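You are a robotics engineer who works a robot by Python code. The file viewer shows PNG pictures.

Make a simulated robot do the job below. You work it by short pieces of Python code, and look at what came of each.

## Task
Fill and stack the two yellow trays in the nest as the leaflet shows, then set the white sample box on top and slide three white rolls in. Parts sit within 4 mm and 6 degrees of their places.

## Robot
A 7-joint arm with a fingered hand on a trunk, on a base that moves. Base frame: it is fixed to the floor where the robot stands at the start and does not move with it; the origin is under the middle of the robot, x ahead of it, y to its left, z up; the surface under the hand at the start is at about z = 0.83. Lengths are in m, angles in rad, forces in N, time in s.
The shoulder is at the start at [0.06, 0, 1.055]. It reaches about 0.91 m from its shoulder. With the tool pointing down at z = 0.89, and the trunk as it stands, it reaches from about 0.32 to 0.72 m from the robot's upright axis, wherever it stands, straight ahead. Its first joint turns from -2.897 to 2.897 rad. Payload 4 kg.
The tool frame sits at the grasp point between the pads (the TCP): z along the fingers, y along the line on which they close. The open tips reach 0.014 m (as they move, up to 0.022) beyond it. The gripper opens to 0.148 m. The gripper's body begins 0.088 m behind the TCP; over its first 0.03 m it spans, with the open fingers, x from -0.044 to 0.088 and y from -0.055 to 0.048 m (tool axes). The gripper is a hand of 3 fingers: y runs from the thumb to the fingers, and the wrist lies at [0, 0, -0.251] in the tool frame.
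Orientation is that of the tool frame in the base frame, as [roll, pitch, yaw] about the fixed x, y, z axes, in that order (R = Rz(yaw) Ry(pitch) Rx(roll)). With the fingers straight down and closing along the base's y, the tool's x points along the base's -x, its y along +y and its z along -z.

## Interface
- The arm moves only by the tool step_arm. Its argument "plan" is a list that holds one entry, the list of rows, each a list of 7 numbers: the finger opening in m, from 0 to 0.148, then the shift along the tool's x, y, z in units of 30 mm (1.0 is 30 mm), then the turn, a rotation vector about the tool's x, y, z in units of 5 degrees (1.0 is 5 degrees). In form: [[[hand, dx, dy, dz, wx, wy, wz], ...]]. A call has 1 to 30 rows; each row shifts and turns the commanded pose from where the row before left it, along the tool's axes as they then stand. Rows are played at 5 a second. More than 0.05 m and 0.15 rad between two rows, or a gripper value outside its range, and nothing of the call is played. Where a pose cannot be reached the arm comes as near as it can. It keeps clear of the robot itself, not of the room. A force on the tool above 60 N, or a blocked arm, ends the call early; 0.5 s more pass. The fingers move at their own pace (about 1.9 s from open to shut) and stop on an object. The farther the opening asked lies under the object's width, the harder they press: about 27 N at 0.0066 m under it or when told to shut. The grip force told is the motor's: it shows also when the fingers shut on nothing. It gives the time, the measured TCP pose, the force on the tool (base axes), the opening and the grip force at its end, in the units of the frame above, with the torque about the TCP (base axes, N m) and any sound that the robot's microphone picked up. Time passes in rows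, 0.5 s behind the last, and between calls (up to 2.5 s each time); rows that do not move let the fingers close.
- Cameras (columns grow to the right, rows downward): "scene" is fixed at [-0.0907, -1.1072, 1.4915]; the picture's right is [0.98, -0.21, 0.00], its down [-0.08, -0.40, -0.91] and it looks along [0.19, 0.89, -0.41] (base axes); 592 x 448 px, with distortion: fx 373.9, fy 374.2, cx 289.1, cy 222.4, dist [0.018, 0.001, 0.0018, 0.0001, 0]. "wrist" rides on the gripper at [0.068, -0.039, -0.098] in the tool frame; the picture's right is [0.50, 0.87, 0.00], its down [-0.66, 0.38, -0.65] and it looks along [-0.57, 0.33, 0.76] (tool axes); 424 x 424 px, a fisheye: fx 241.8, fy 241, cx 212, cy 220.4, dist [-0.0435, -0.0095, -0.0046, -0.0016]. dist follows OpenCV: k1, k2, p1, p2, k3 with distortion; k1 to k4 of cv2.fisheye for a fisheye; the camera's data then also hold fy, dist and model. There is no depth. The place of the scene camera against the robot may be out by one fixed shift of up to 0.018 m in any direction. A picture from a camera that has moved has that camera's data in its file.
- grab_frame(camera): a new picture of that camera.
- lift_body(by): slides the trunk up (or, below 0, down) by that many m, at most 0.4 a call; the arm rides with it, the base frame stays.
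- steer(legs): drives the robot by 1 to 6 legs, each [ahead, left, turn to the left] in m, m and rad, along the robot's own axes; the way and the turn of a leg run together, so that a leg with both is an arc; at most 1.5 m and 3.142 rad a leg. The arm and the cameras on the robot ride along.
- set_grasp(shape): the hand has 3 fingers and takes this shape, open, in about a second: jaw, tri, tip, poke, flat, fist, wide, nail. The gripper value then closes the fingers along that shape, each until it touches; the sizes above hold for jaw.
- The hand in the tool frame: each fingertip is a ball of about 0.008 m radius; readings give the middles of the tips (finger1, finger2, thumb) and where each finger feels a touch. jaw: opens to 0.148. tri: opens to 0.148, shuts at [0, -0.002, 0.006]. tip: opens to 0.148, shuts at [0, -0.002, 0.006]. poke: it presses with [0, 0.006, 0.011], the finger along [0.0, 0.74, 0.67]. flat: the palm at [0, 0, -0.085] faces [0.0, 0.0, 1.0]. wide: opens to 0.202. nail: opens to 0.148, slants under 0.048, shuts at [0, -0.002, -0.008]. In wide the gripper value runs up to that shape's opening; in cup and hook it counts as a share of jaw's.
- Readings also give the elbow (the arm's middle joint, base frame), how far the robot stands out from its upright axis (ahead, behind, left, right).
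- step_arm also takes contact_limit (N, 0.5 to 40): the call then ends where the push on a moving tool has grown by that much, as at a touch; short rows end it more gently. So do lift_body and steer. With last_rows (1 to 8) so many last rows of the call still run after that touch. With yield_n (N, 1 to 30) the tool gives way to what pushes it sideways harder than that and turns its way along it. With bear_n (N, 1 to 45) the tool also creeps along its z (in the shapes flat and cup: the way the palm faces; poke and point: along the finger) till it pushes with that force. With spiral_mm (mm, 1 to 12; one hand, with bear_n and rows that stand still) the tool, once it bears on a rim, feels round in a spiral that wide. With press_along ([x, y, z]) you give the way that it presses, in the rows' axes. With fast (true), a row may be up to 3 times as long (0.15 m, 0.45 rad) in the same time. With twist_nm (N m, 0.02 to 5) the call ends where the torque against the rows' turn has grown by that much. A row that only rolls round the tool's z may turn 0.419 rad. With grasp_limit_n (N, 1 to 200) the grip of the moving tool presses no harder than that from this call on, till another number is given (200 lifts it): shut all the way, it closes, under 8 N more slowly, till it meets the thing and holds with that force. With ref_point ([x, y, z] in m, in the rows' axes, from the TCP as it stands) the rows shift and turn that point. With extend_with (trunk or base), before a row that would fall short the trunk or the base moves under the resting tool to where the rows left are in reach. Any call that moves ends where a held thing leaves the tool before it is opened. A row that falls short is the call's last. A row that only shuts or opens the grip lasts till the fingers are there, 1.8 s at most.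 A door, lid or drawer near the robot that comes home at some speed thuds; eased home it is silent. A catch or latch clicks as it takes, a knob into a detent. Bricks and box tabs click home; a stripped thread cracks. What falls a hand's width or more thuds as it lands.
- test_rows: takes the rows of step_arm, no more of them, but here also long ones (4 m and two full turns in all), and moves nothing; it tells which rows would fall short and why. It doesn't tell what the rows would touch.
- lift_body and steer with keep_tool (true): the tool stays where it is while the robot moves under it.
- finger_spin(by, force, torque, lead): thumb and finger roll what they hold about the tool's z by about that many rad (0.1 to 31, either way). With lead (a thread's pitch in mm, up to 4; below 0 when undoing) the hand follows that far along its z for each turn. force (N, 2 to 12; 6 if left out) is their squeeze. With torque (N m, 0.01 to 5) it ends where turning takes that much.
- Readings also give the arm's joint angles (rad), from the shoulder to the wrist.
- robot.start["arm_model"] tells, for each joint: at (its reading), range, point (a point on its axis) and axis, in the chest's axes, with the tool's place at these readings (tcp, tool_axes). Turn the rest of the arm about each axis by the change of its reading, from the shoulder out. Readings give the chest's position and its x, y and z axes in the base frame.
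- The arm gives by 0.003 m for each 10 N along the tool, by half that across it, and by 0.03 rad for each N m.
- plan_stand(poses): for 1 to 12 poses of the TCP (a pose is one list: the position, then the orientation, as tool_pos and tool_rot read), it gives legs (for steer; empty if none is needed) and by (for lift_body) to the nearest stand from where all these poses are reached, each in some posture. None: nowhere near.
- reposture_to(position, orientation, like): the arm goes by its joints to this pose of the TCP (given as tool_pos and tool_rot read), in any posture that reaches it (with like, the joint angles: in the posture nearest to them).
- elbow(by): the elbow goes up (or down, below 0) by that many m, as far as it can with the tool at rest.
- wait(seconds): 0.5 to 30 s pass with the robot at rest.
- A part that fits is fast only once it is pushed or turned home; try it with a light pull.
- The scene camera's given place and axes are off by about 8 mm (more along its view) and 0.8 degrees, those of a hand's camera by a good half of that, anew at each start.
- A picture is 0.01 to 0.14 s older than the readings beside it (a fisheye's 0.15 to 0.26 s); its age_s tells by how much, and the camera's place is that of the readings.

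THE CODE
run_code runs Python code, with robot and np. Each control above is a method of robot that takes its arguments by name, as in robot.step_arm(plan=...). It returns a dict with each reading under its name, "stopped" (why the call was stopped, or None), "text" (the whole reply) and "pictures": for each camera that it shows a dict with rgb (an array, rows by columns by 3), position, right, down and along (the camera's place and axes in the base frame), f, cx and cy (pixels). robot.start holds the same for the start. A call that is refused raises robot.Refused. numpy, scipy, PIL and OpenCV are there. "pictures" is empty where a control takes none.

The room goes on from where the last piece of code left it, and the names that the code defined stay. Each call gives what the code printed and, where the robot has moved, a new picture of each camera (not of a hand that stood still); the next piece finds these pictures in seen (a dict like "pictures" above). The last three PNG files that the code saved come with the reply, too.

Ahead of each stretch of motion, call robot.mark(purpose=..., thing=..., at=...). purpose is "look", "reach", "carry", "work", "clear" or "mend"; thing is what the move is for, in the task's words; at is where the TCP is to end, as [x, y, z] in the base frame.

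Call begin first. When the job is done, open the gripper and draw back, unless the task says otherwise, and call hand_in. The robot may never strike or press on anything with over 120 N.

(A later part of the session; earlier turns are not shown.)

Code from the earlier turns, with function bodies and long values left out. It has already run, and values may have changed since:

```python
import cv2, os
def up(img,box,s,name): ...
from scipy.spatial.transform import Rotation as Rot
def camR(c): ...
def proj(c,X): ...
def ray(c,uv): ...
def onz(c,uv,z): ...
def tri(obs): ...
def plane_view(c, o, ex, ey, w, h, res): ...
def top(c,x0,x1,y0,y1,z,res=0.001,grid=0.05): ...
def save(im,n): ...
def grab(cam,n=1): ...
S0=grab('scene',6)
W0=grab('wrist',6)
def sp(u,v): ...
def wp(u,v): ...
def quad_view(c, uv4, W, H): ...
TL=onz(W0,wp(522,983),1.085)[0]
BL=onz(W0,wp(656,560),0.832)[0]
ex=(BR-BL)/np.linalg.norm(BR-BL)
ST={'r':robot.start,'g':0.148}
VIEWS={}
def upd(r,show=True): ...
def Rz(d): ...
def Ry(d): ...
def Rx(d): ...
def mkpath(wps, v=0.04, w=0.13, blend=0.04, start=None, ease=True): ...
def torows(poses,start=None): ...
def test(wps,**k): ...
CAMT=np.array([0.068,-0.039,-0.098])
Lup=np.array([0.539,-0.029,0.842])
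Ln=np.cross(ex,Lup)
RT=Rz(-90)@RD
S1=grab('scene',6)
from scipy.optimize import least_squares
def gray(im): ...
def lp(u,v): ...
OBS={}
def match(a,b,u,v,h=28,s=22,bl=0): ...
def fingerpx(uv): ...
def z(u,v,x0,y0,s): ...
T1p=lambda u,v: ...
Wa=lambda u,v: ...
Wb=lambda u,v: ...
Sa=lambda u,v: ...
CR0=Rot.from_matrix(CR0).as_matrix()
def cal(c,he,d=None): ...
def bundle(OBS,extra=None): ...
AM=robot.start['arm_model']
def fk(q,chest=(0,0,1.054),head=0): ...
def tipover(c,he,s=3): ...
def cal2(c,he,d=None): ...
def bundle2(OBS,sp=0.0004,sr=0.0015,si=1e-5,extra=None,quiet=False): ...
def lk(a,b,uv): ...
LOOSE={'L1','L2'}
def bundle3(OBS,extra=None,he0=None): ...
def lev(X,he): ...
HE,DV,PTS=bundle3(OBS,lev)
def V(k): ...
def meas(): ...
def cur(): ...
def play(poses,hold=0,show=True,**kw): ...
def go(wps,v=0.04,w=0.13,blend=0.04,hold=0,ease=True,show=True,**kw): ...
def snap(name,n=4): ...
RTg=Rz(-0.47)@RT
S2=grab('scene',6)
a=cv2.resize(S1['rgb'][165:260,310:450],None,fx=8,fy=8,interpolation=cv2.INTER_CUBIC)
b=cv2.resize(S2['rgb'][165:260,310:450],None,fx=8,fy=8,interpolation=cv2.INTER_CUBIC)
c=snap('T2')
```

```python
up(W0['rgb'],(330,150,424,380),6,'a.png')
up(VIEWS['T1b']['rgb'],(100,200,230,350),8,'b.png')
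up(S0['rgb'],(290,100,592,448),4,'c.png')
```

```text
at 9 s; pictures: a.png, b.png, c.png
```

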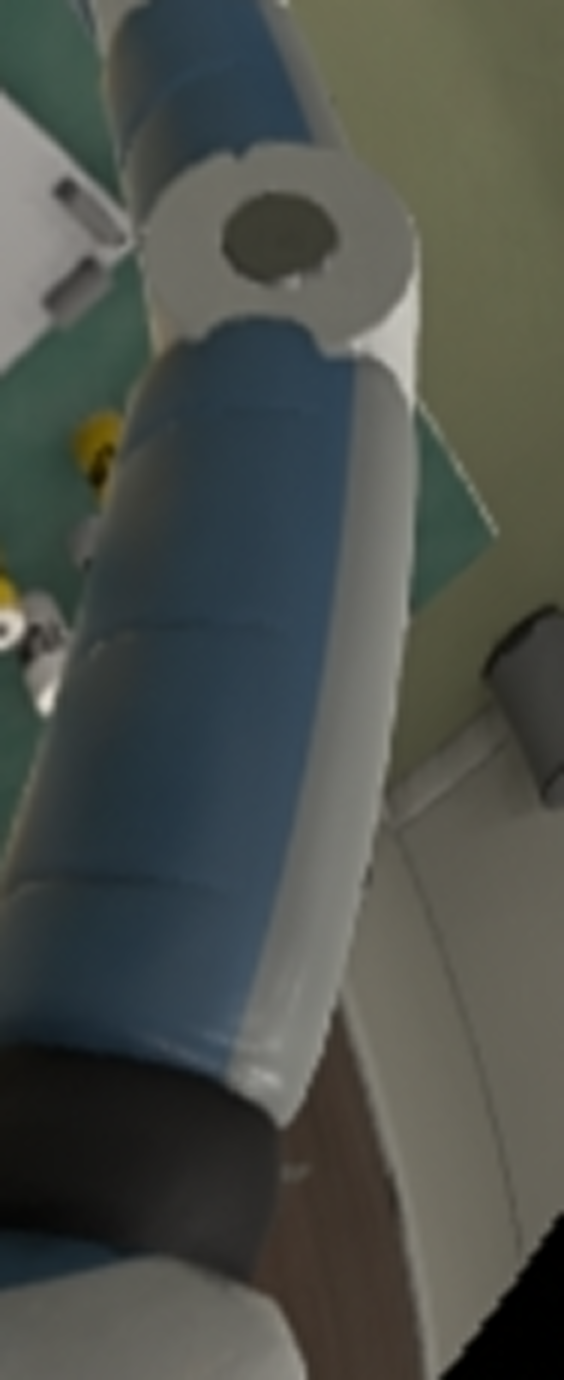

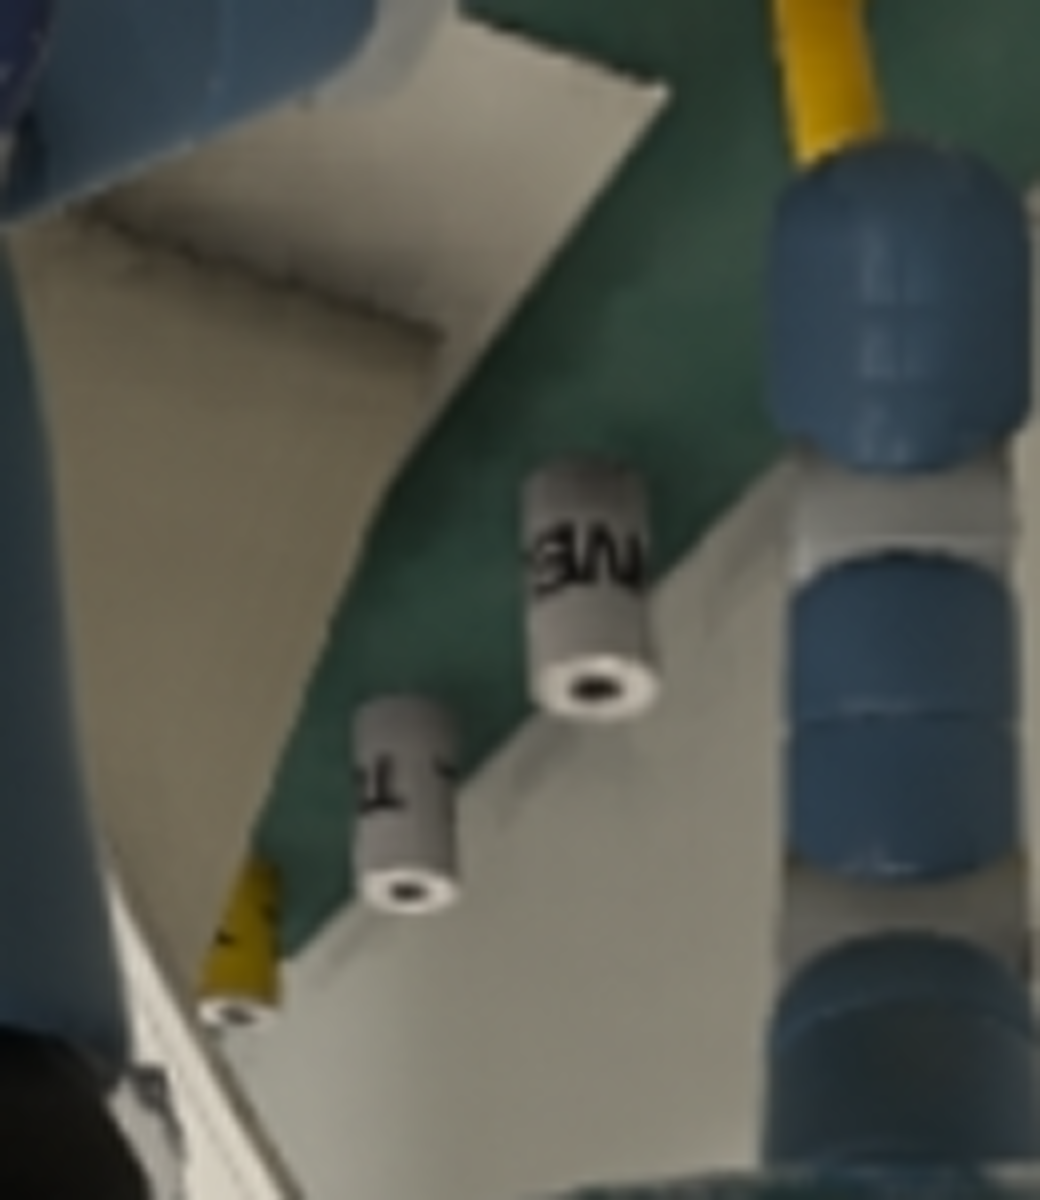

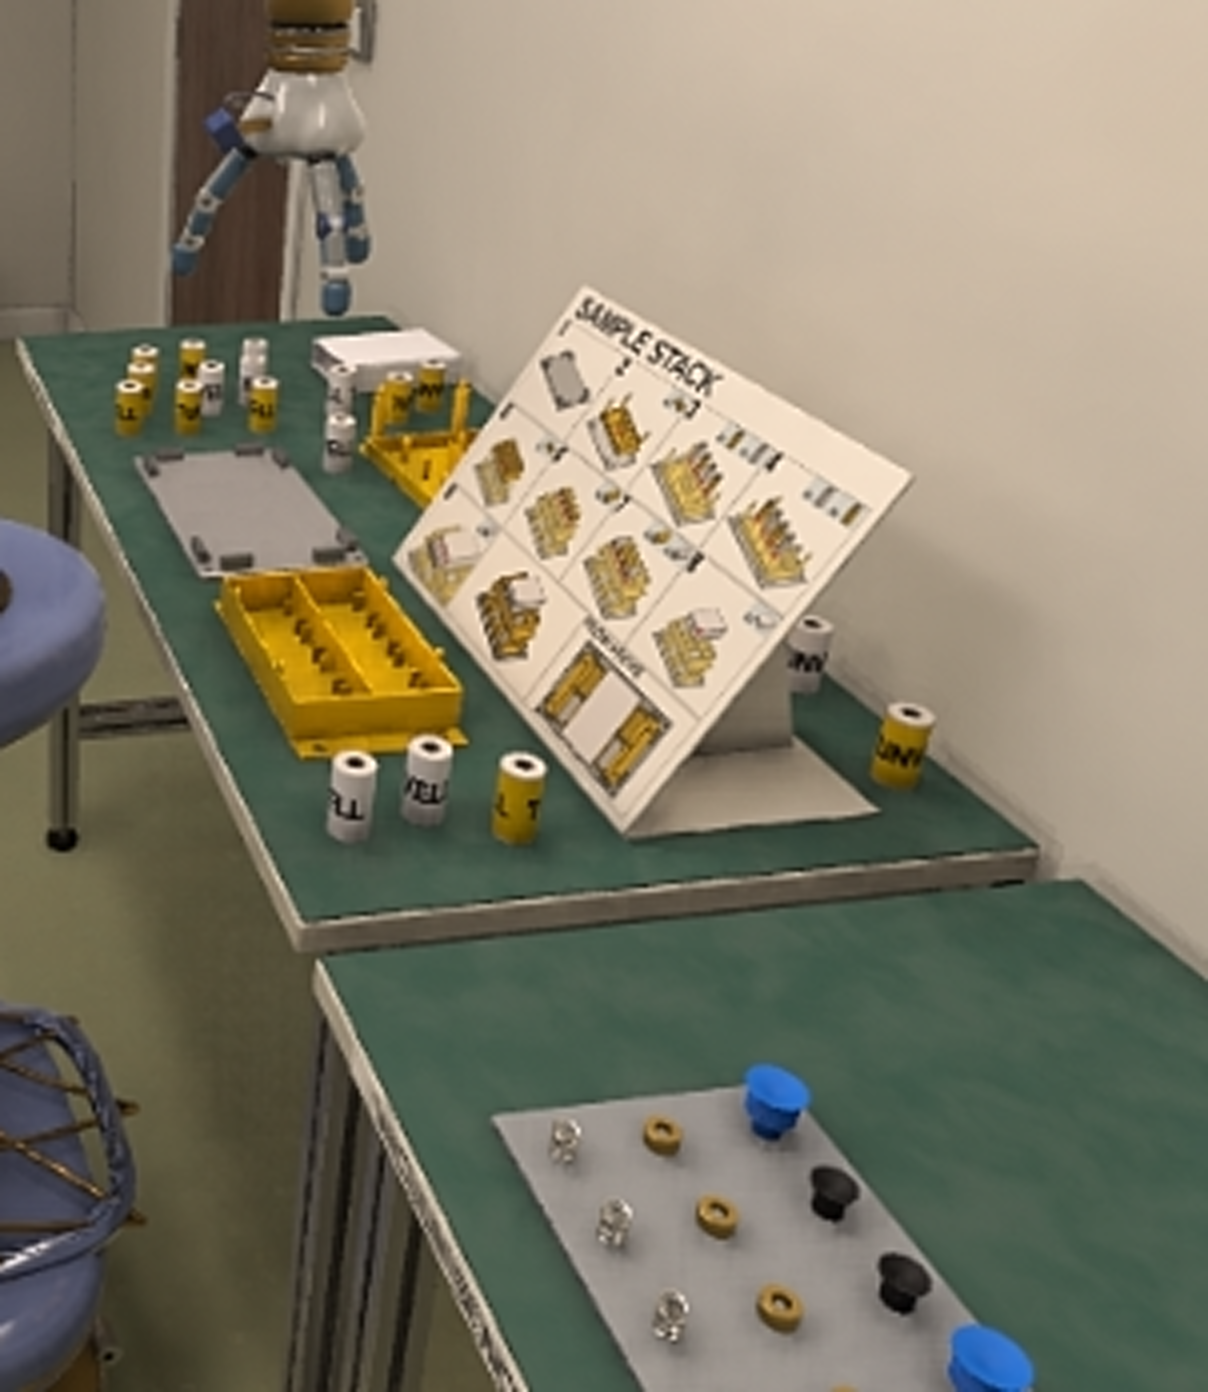

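```python
ZT=0.8275; ZR=0.8824
Sb=lambda u,v:z(u,v,290,100,4); Tb=lambda u,v:z(u,v,100,200,8); Wc=lambda u,v:z(u,v,330,150,6)
print('behind',onz(V('T1b'),[Tb(596,688),Tb(407,890),Tb(236,1015)],ZR))
print('behind scene',onz(V('S0'),[Sb(813,623),Sb(911,712)],ZR))
print('table',onz(V('S0'),[Sb(300,922),Sb(1038,848),Sb(18,338),Sb(388,316),Sb(318,960),Sb(1078,880)],ZT))
print('table back',onz(V('T1b'),[Tb(790,455),Tb(300,955),wp(1160,140),wp(900,440)],ZT))
print('room corner',onz(V('W0'),Wc(385,800),0),tri([(V('W0'),Wc(392,822)),(V('S0'),Sb(73,308))]))
print('leaflet top',tri([(V('S0'),Sb(584,287)),(V('L2'),wp(940,913))]),onz(V('S0'),Sb(913,473),1.088))
for n,uv in dict(Y1=(75,214),Y2=(103,166),Y3=(114,124),Y4=(224,210),W5=(280,163),Y6=(232,107),Y7=(413,205),W8=(384,148),W9=(388,105)).items(): print(n,onz(V('S0'),Sa(*uv),ZR))
print('box',onz(V('S0'),[Sa(533,100),Sa(805,72),Sa(900,135)],ZT+0.038))
print('platform',[onz(V('W0'),wp(930,205),zz) for zz in (0.8,0.9)])
print(onz(V('W0'),[wp(800,150),wp(860,200),wp(930,240),wp(1040,260),wp(1150,235)],0.83))
print(onz(V('W0'),[wp(640,115),wp(720,178),wp(800,203),wp(870,207)],0.3))
```

```text
behind [[ 0.7526 -0.0827  0.8824]
 [ 0.7481 -0.2104  0.8824]
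 [ 0.7276 -0.3379  0.8824]]
behind scene [[ 0.7476 -0.2106  0.8824]
 [ 0.7273 -0.3377  0.8824]]
table [[ 0.2451 -0.3967  0.8275]
 [ 0.761  -0.4295  0.8275]
 [ 0.3184  0.7879  0.8275]
 [ 0.8439  0.7598  0.8275]
 [ 0.2427 -0.4316  0.8275]
 [ 0.7591 -0.4629  0.8275]]
table back [[ 0.7925 -0.05    0.8275]
 [ 0.7687 -0.4082  0.8275]
 [ 0.8252  0.4684  0.8275]
 [ 0.8088  0.2246  0.8275]]
room corner [[1.0003 3.2059 0.    ]] (array([0.9439, 2.9242, 0.1669]), [array([0.1, 0.2]), array([0.1, 0.3])])
leaflet top (array([0.6717, 0.0495, 1.0897]), [array([-0.2, -0.3]), array([-0.6, -0.9])]) [[ 0.6507 -0.3639  1.088 ]]
Y1 [[0.3718 0.4343 0.8824]]
Y2 [[0.4027 0.4935 0.8824]]
Y3 [[0.4252 0.5502 0.8824]]
Y4 [[0.4393 0.4236 0.8824]]
W5 [[0.4849 0.4781 0.8824]]
Y6 [[0.4888 0.5611 0.8824]]
Y7 [[0.5251 0.4099 0.8824]]
W8 [[0.5397 0.4867 0.8824]]
W9 [[0.5639 0.5461 0.8824]]
box [[0.6562 0.5831 0.8655]
 [0.8086 0.5924 0.8655]
 [0.8093 0.4911 0.8655]]
platform [array([[0.2013, 0.0776, 0.8   ]]), array([[0.2192, 0.0405, 0.9   ]])]
[[ 0.2281 -0.0174  0.83  ]
 [ 0.2337  0.0295  0.83  ]
 [ 0.2265  0.0803  0.83  ]
 [ 0.1819  0.15    0.83  ]
 [ 0.0902  0.2095  0.83  ]]
[[ 0.2277 -0.1181  0.3   ]
 [ 0.2548  0.0139  0.3   ]
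 [ 0.2259  0.1185  0.3   ]
 [ 0.1717  0.1979  0.3   ]]
at 9 s; pictures: none, as the robot has not moved
```

```python
c=V('S0')
for uv in [Sb(104,612),Sb(100,590),Sb(98,640)]:
    r_=ray(c,uv)[0]
    print([ (c['position']+r_*(y-c['position'][1])/r_[1]).round(3) for y in (-0.1,-0.05,0,0.05)])
print(V('W0')['position'])
for uv in [wp(800,150),wp(830,180),wp(860,200)]:
    print([onz(V('W0'),uv,zz)[0].round(3) for zz in (0.8,0.85,0.9)])
QR=np.array(AM['range'])
AX=np.array(AM['axis']);AX/=np.linalg.norm(AX,axis=1)[:,None];PT=np.array(AM['point']);AT=np.array(AM['at']);TA=np.array(AM['tool_axes']).T
def fk2(q,chest,head=0):
    M=np.eye(3); t=np.zeros(3); pts=[];axs=[]
    for i in range(7):
        pts.append(M@PT[i]+t); axs.append(M@AX[i])
        Q=cv2.Rodrigues(AX[i]*(q[i]-AT[i]))[0]
        t=t+M@(PT[i]-Q@PT[i]); M=M@Q
    H=Rz(np.degrees(head)) if head else np.eye(3)
    return H@(M@AM['tcp']+t)+chest,H@M@TA,np.array(pts)@H.T+chest,np.array(axs)@H.T
def ik(p,R,q0,chest,head=0,it=60):
    q=np.array(q0,float)
    for i in range(it):
        a,A,pts,axs=fk2(q,chest,head)
        e=np.r_[p-a,0.25*cv2.Rodrigues(R@A.T)[0].ravel()]
        if np.linalg.norm(e)<2e-5: break
        J=np.vstack([np.cross(axs,a-pts).T,0.25*axs.T])
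        free=np.ones(7,bool)
        for k in range(3):
            Jf=J*free
            dq=Jf.T@np.linalg.solve(Jf@Jf.T+1e-4*np.eye(6),e)
            hit=((q+dq<QR[:,0])|(q+dq>QR[:,1]))&free
            if not hit.any(): break
            free&=~hit
        dq*=min(1,0.3/np.abs(dq).max()); q=np.clip(q+dq,QR[:,0],QR[:,1])
    return q,np.linalg.norm(e)
print(fk2(ST['r']['joint angles'],np.array(ST['r']['chest position']))[2])
print(robot.plan_stand(poses=[[0.7407,0.2395,0.851,3.141,0,1.57],[0.7407,0.2395,0.90,3.141,0,1.57],[0.42,0.2,0.86,3.141,0,1.51]])['text'])
```

```text
[array([ 0.195, -0.1  ,  0.899]), array([ 0.209, -0.05 ,  0.87 ]), array([0.223, 0.   , 0.842]), array([0.238, 0.05 , 0.813])]
[array([ 0.191, -0.1  ,  0.919]), array([ 0.205, -0.05 ,  0.892]), array([0.219, 0.   , 0.864]), array([0.233, 0.05 , 0.836])]
[array([ 0.19 , -0.1  ,  0.874]), array([ 0.204, -0.05 ,  0.844]), array([0.218, 0.   , 0.814]), array([0.232, 0.05 , 0.784])]
[ 0.2844 -0.0947  1.2639]
[array([ 0.224, -0.012,  0.8  ]), array([ 0.231, -0.021,  0.85 ]), array([ 0.237, -0.03 ,  0.9  ])]
[array([0.231, 0.015, 0.8  ]), array([0.236, 0.003, 0.85 ]), array([ 0.242, -0.009,  0.9  ])]
[array([0.23 , 0.038, 0.8  ]), array([0.236, 0.024, 0.85 ]), array([0.242, 0.009, 0.9  ])]
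[[ 0.0592 -0.0002  0.8924]
 [ 0.0592 -0.0002  1.0543]
 [ 0.1459  0.0339  1.0932]
 [ 0.3637  0.1121  1.1508]
 [ 0.4652  0.1475  1.1732]
 [ 0.6751  0.2068  1.1453]
 [ 0.6751  0.2067  1.0753]]
legs: [[0.225, 0.0, 0.0], [0.0, 0.0, -0.262]]
by: 0.1
at 9 s; pictures: scene, wrist
```

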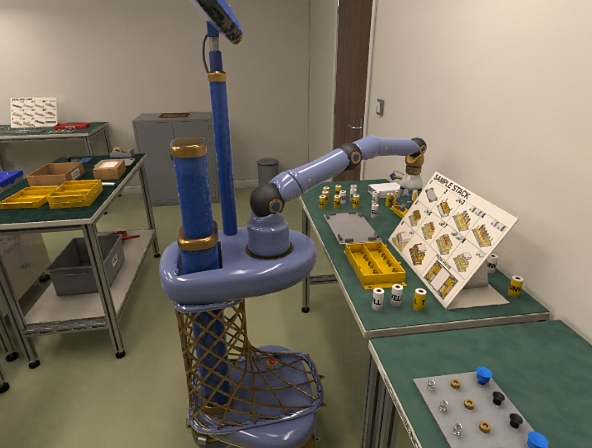

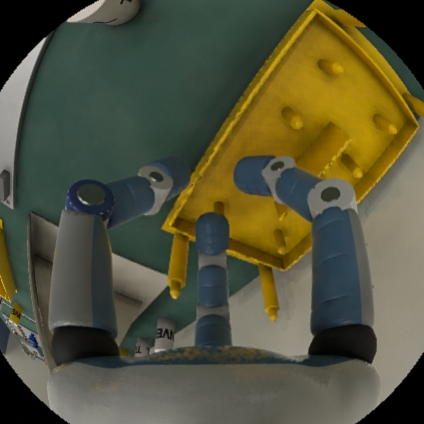

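```python
robot.mark(purpose='reach',thing='lower yellow tray',at=[0.7407,0.2395,0.851])
r=upd(robot.steer(legs=[[0.028,0.19,0]],keep_tool=True)); print(r['text'])
ST['cmd']=meas()
c=snap('T3')
save(top(c,0.50,0.86,0.0,0.42,0.830,res=0.0003,grid=0.02),'a.png')
```

```text
t 13.6 pos [0.6756, 0.2064, 0.8938] rot [-3.141, 0.003, 1.565] F [0.3, -0.4, 0.4] w 0.028 gf 0.1 stop None
time_s: 13.6
tool_pos: [0.6756, 0.2064, 0.8938]
tool_rot: [-3.141, 0.003, 1.565]
contact_force: [0.3, -0.4, 0.4]
ft_torque: [0.05, -0.05, 0.01]
gripper_width: 0.028
grasp_force: 0.1
shape: jaw
fingertips: [[0.0192, 0.012, 0.006], [-0.0195, 0.0115, 0.0061], [0.0002, -0.0223, 0.0058]]
joint angles: [-0.133, 0.871, -0.199, 1.136, 0.164, 1.15, -0.056]
elbow: [0.3657, 0.2226, 1.2432]
trunk travel left (down, up): [-0.49, 0.1]
robot x, y, heading: [0.0262, 0.1937, 0.002]
stands out: [0.697, 0.313, 0.327, 0.307]
chest position: [0.0261, 0.191, 1.0549]
chest axes: [[1.0, 0.0015, -0.0001], [-0.0015, 1.0, -0.0001], [0.0001, 0.0001, 1.0]]
at 14 s; pictures: scene, wrist, a.png
```

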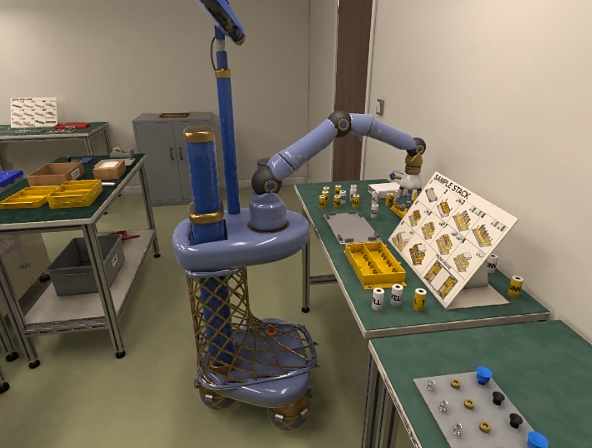

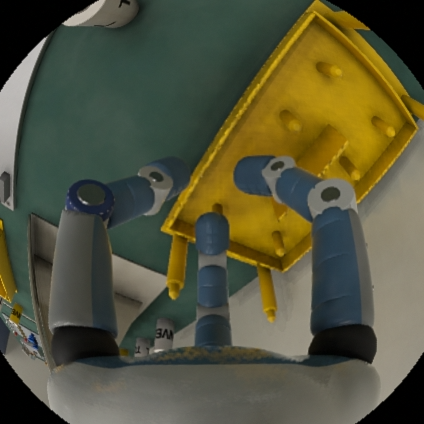

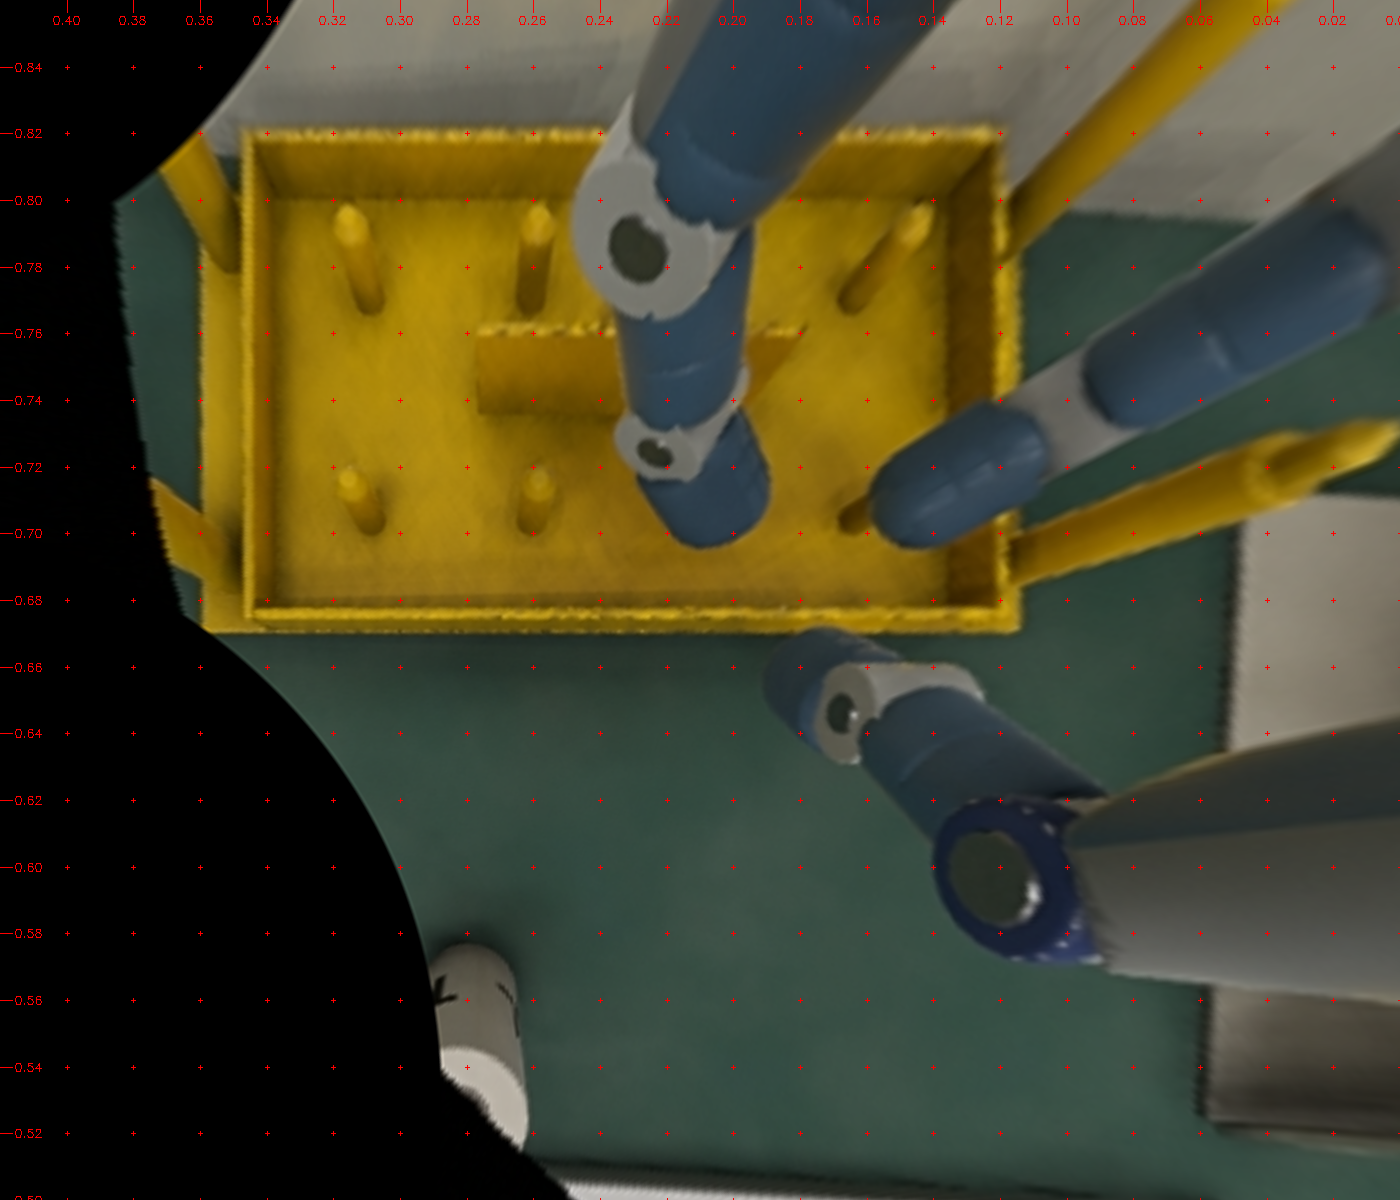

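```python
RTg=Rz(-0.1)@RT
pg=np.array([0.7398,0.2372,0.851])
robot.mark(purpose='reach',thing='lower yellow tray',at=pg.tolist())
wps=[([0.7398,0.2372,0.892],RTg,None),([0.7398,0.2372,0.872],RTg,None)]
r=test(wps+[(pg,RTg,None)],v=0.025,blend=0.015)
if 'every row' in r['text']:
    go(wps,v=0.025,blend=0.015,hold=2)
    c=snap('T4')
    save(top(c,0.64,0.84,0.1,0.38,0.855,res=0.00025,grid=0.01),'a.png')
```

```text
6 every row is in reach
fingertips at the last pose, as now bent (base frame): [[0.751, 0.257, 0.846], [0.751, 0.219, 0.846], [0.718, 0.239, 0.846]]
t 15.0 pos [0.738, 0.2389, 0.8716] rot [-3.139, 0.003, 1.565] F [-0.3, 0.0, 0.3] w 0.028 gf 0.2 stop None
   | mean force: [0.15, -0.42, -0.41]
   | joints allow a turn about the tool's z of: [2.967, -3.142]
   err mm [-1.8  1.7 -0.4] deg [-0.17  0.15 -0.23]
at 15 s; pictures: scene, wrist, a.png
```

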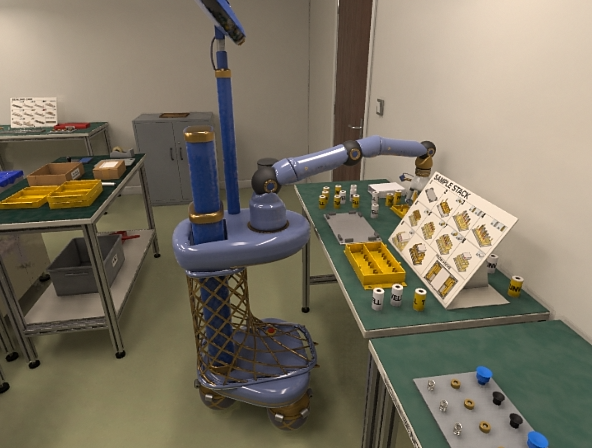

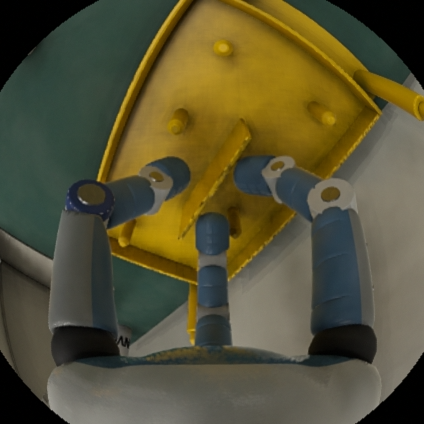

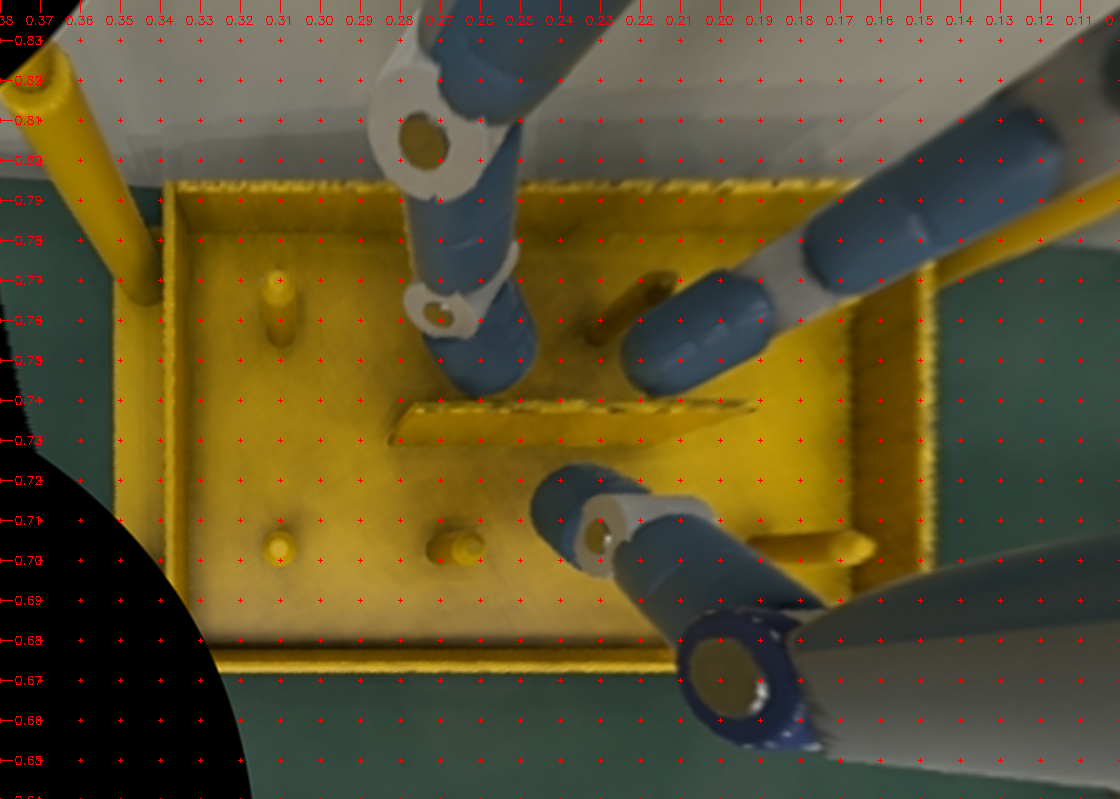

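```python
ST['cmd']=meas()
pg=np.array([0.739,0.238,0.854])
go([(pg,RTg,None)],v=0.005,ease=False,contact_limit=6)
p,R=cur()
r=play([(p,R,0.0)],hold=3,grasp_limit_n=20)
print(r['text'])
c=snap('T5')
save(top(c,0.64,0.84,0.1,0.38,0.855,res=0.00025,grid=0.01),'a.png')
```

```text
t 16.2 pos [0.7417, 0.238, 0.8556] rot [-3.141, -0.005, 1.575] F [-0.2, -0.4, -0.3] w 0.028 gf 0.1 stop None
   | joints allow a turn about the tool's z of: [3.142, -3.142]
   err mm [2.7 0.  1.6] deg [0.29 0.03 0.34]
t 18.7 pos [0.7419, 0.2372, 0.8556] rot [3.141, -0.005, 1.575] F [-0.3, -0.3, -0.7] w 0.0026 gf 20.3 stop None
   | mean force: [-0.04, 0.1, 0.25]
   | touch: [[0.0031, 0.0024, 0.0044], [-0.0033, 0.002, 0.0048], [-0.0009, -0.0038, 0.0054]]
   | joints allow a turn about the tool's z of: [3.142, -3.142]
   err mm [ 2.9 -0.8  1.6] deg [ 0.29 -0.03  0.34]
time_s: 18.7
tool_pos: [0.7419, 0.2372, 0.8556]
tool_rot: [3.141, -0.005, 1.575]
contact_force: [-0.3, -0.3, -0.7]
mean force: [-0.04, 0.1, 0.25]
ft_torque: [0.0, -0.02, -0.02]
gripper_width: 0.0026
grasp_force: 20.3
shape: jaw
fingertips: [[0.0051, 0.0045, 0.0046], [-0.0053, 0.0056, 0.0047], [-0.0002, -0.0069, 0.0065]]
touch: [[0.0031, 0.0024, 0.0044], [-0.0033, 0.002, 0.0048], [-0.0009, -0.0038, 0.0054]]
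joint angles: [-0.11, 1.248, -0.176, 0.508, 0.175, 1.393, 0.021]
elbow: [0.4141, 0.2235, 1.1244]
joints allow a turn about the tool's z of: [3.142, -3.142]
trunk travel left (down, up): [-0.49, 0.1]
robot x, y, heading: [0.0262, 0.1936, 0.002]
stands out: [0.763, 0.313, 0.327, 0.307]
chest position: [0.0263, 0.1909, 1.0549]
chest axes: [[1.0, 0.0015, -0.0003], [-0.0015, 1.0, -0.0001], [0.0003, 0.0001, 1.0]]
at 19 s; pictures: scene, wrist, a.png
```

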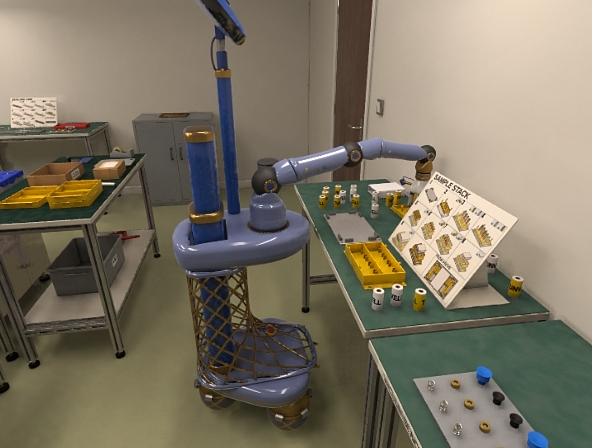

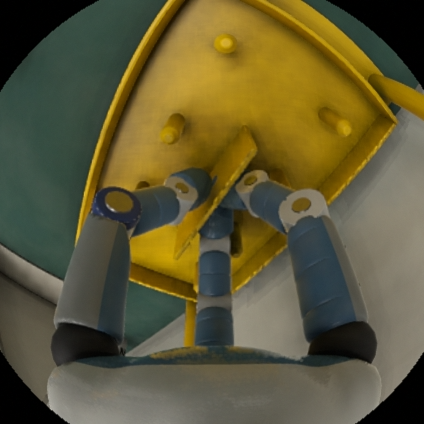

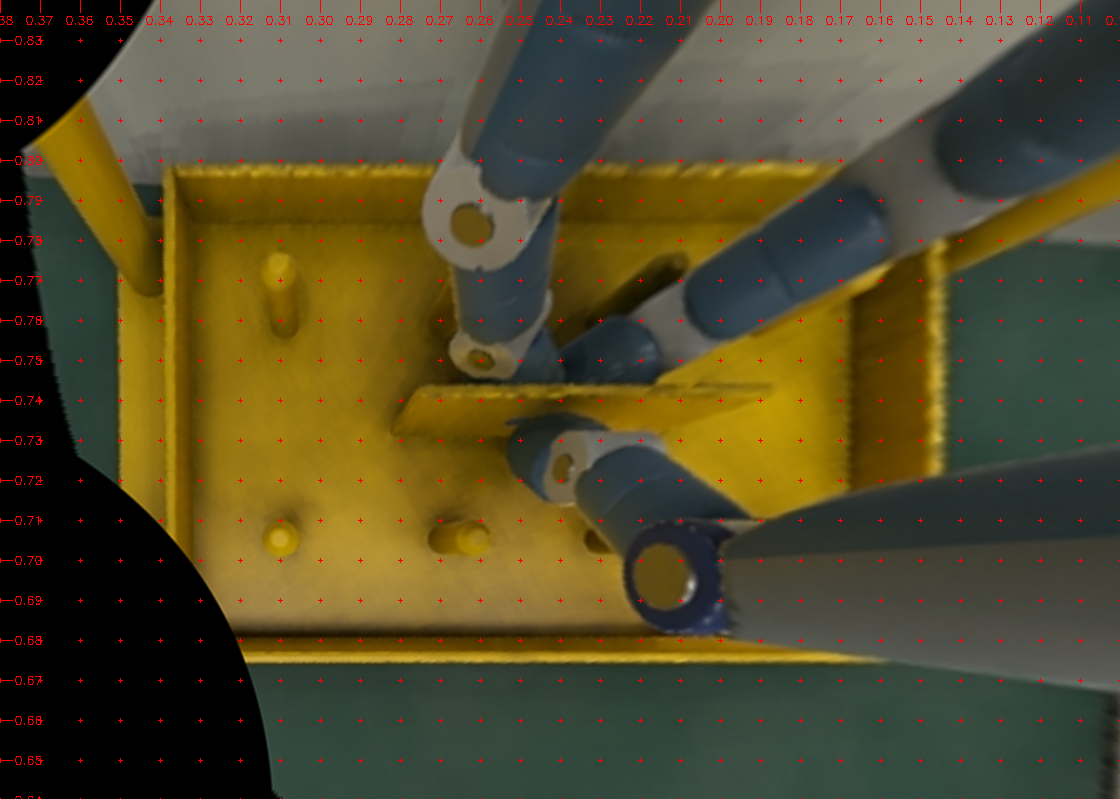

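```python
r=ST['r']; ch=np.array(r['chest position']); hd=np.arctan2(r['chest axes'][0][1],r['chest axes'][0][0])
p,R,_,_=fk2(r['joint angles'],ch,hd); print('fk',p,Rot.from_matrix(R).as_euler('xyz'),'cmd',cur()[0])
for k in ['T2','T3','T4','T5']:
    c=VIEWS[k]; print(k,c['tp'],c['position']-c['tR']@CAMT,Rot.from_matrix(camR(c).T@CR0).as_euler('xyz'),Rot.from_matrix(c['tR']).as_euler('xyz'))
save(top(V('W0'),0.31,0.53,0.03,0.37,0.832,res=0.00025,grid=0.02),'a.png')
save(top(V('T1b'),0.33,0.53,0.03,0.27,0.832,res=0.00025,grid=0.02),'b.png')
save(plane_view(V('L1'),TL+0.27*ex-0.215*Lup,ex,-Lup,0.14,0.085,0.0001),'c.png')
```

```text
fk [0.7399 0.2369 0.8553] [-3.1412 -0.0056  1.5738] cmd [0.739 0.238 0.854]
T2 [0.6761 0.2068 0.8945] [0.675  0.2083 0.896 ] [-3.1414  0.0046  1.5633] [3.141 0.004 1.564]
T3 [0.6756 0.2064 0.8938] [0.6766 0.2096 0.894 ] [3.1416 0.0015 1.5656] [-3.141  0.003  1.565]
T4 [0.738  0.2389 0.8716] [0.7393 0.2415 0.8729] [-3.1382  0.0026  1.5654] [-3.139  0.003  1.565]
T5 [0.7419 0.2372 0.8556] [0.7422 0.2406 0.857 ] [ 3.1405 -0.0077  1.5738] [ 3.141 -0.005  1.575]
at 19 s; pictures: a.png, b.png, c.png
```

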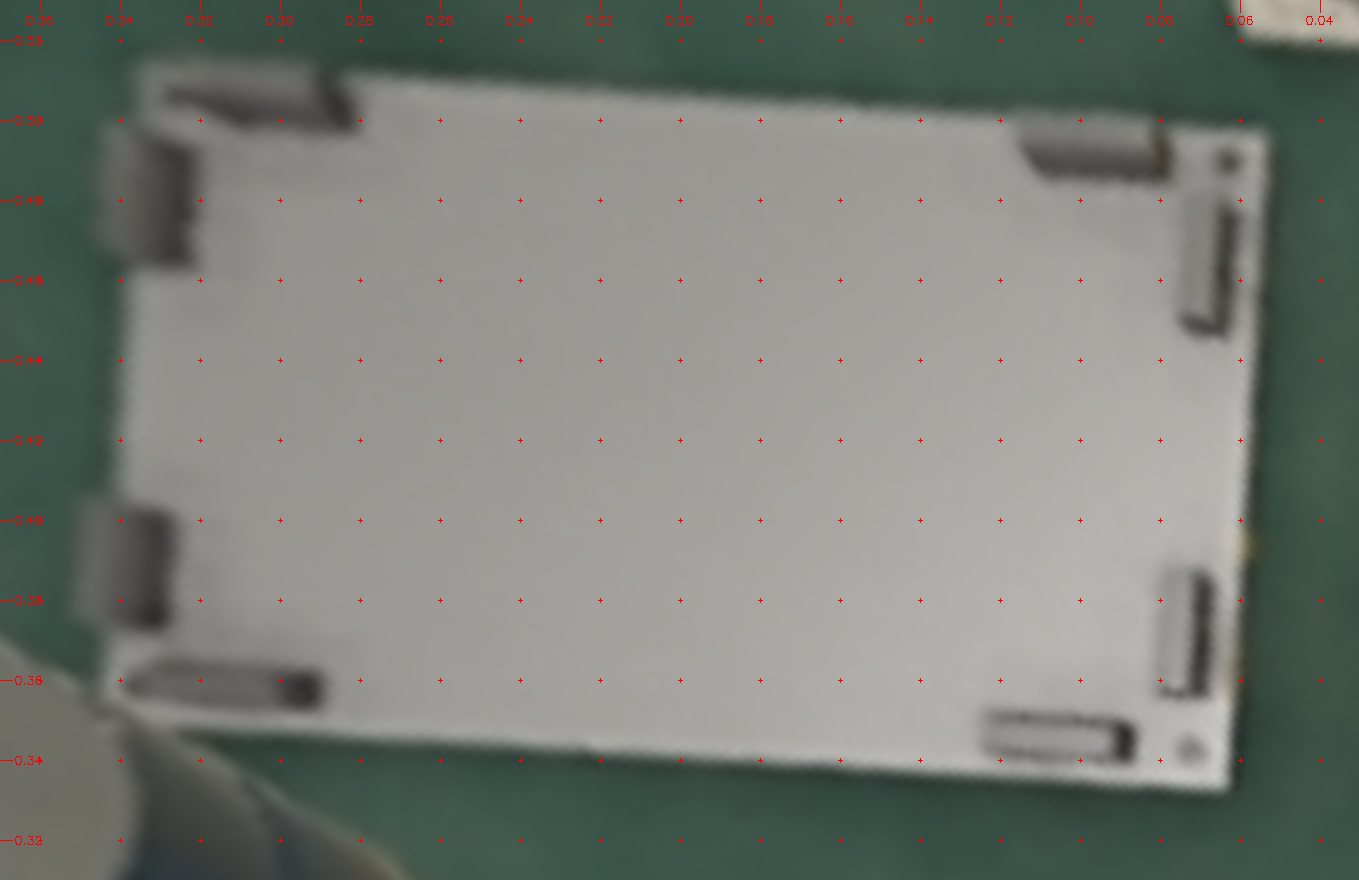

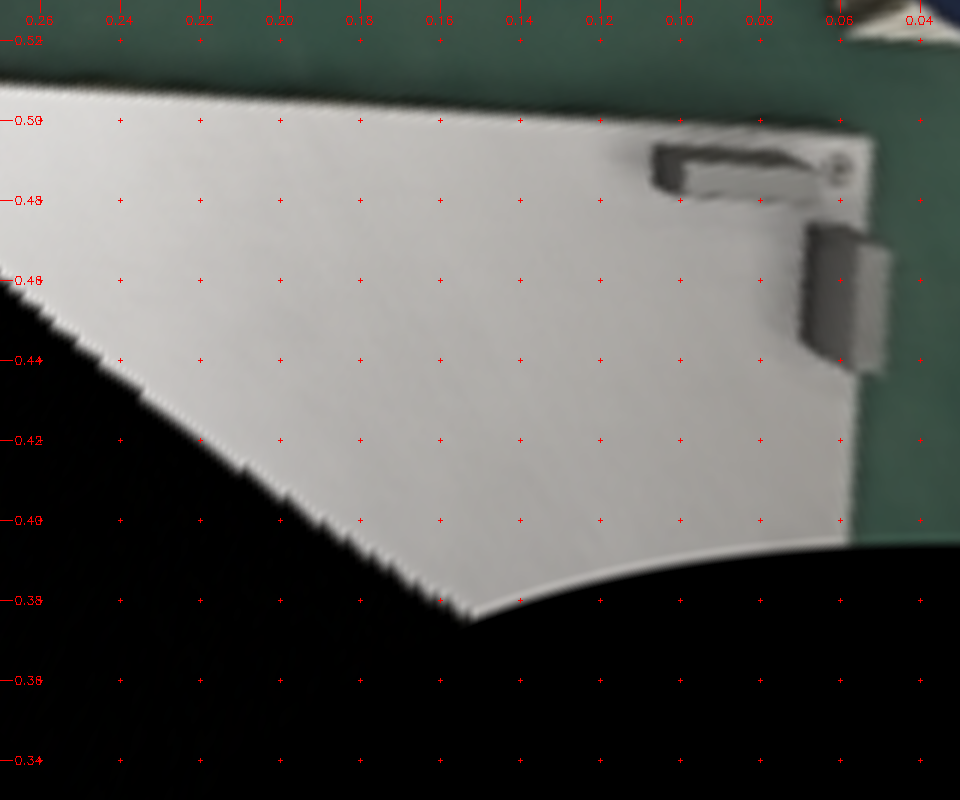

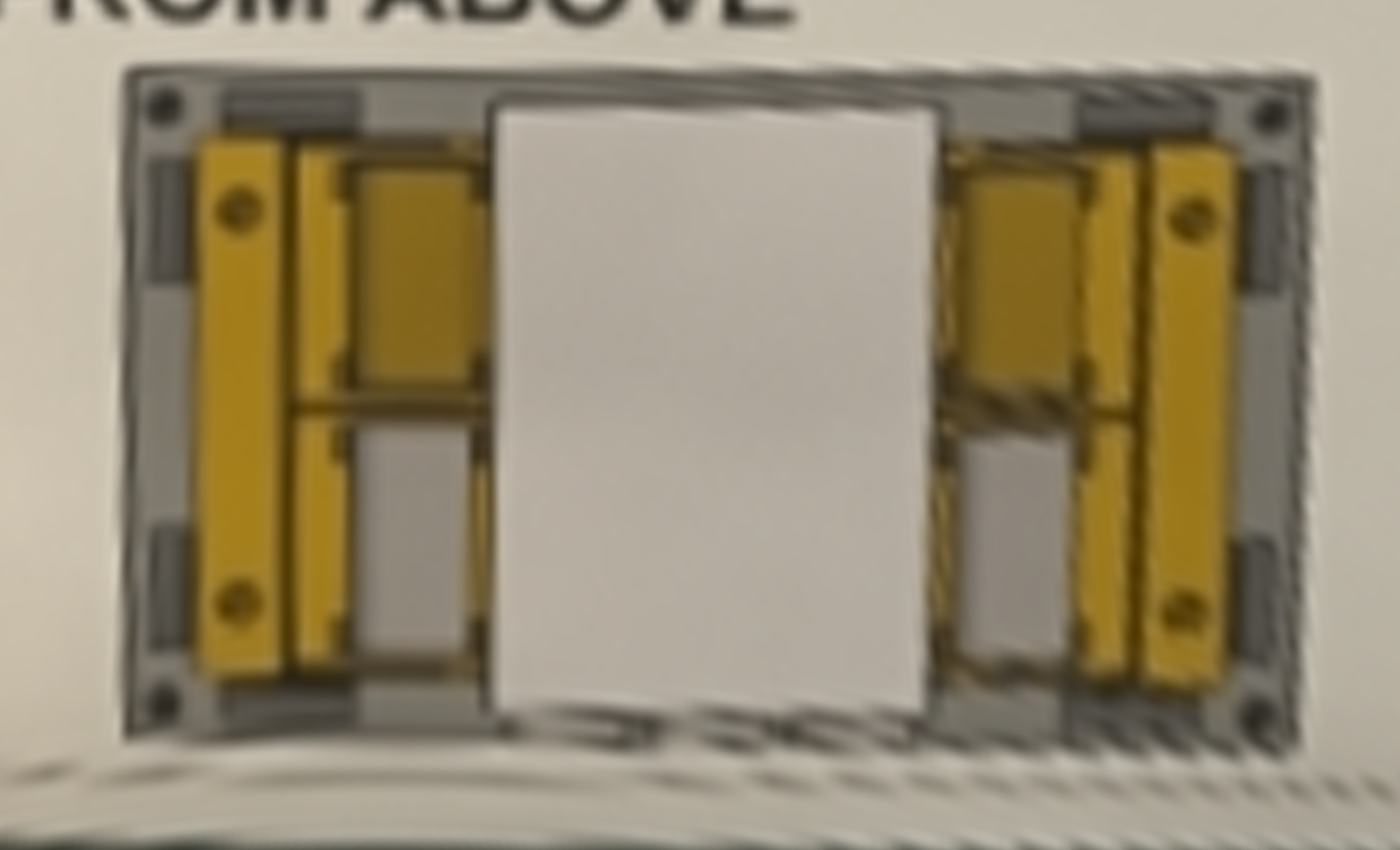

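```python
NYAW=-3.43; NC=np.array([0.4230,0.1972])
RN=Rz(NYAW+0.3)@RT
ph=np.r_[NC+(Rz(NYAW)@[0.0034,-0.0008,0])[:2],0.895]
robot.mark(purpose='carry',thing='lower yellow tray',at=[ph[0],ph[1],0.86])
p,R=cur()
wps=[(p+[-0.004,0,0.03],RTg,None),([0.69,0.232,0.94],RTg,None),([0.48,0.205,0.945],RN,None),([ph[0],ph[1],0.93],RN,None),(ph,RN,None)]
r=test(wps,v=0.025)
if 'every row' in r['text']:
    r=go(wps,v=0.025,hold=3)
    print(r['text'])
    c=snap('N1')
    save(top(c,0.30,0.54,0.02,0.38,0.832,res=0.00027,grid=0.01),'a.png')
    up(c['rgb'],(0,0,424,424),3,'b.png')
```

```text
18 every row is in reach
fingertips at the last pose, as now bent (base frame): [[0.434, 0.199, 0.89], [0.433, 0.189, 0.89], [0.42, 0.195, 0.889]]
t 23.0 pos [0.4282, 0.193, 0.8959] rot [3.14, -0.003, 1.526] F [-0.1, -0.3, -2.8] w 0.0023 gf 20.1 stop None
   | mean force: [0.16, -0.18, -2.11]
   | touch: [-, -, [0.0002, -0.0044, 0.0042]]
   | joints allow a turn about the tool's z of: [4.014, -3.142]
   err mm [ 1.9 -3.2  0.9] deg [ 0.17 -0.1   0.56]
time_s: 23.0
tool_pos: [0.4282, 0.193, 0.8959]
tool_rot: [3.14, -0.003, 1.526]
contact_force: [-0.1, -0.3, -2.8]
mean force: [0.16, -0.18, -2.11]
ft_torque: [0.02, 0.02, -0.01]
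gripper_width: 0.0023
grasp_force: 20.1
shape: jaw
fingertips: [[0.0046, 0.0045, 0.0047], [-0.005, 0.0034, 0.0045], [-0.0002, -0.0069, 0.0065]]
touch: [-, -, [0.0002, -0.0044, 0.0042]]
joint angles: [-0.206, 0.227, -0.222, 2.241, 0.084, 0.681, -0.031]
elbow: [0.1979, 0.2054, 1.3748]
joints allow a turn about the tool's z of: [4.014, -3.142]
trunk travel left (down, up): [-0.49, 0.1]
robot x, y, heading: [0.0262, 0.1936, 0.002]
stands out: [0.45, 0.313, 0.327, 0.307]
chest position: [0.0261, 0.1909, 1.0549]
chest axes: [[1.0, 0.0015, -0.0001], [-0.0015, 1.0, -0.0001], [0.0001, 0.0001, 1.0]]
at 23 s; pictures: scene, wrist, a.png, b.png
```

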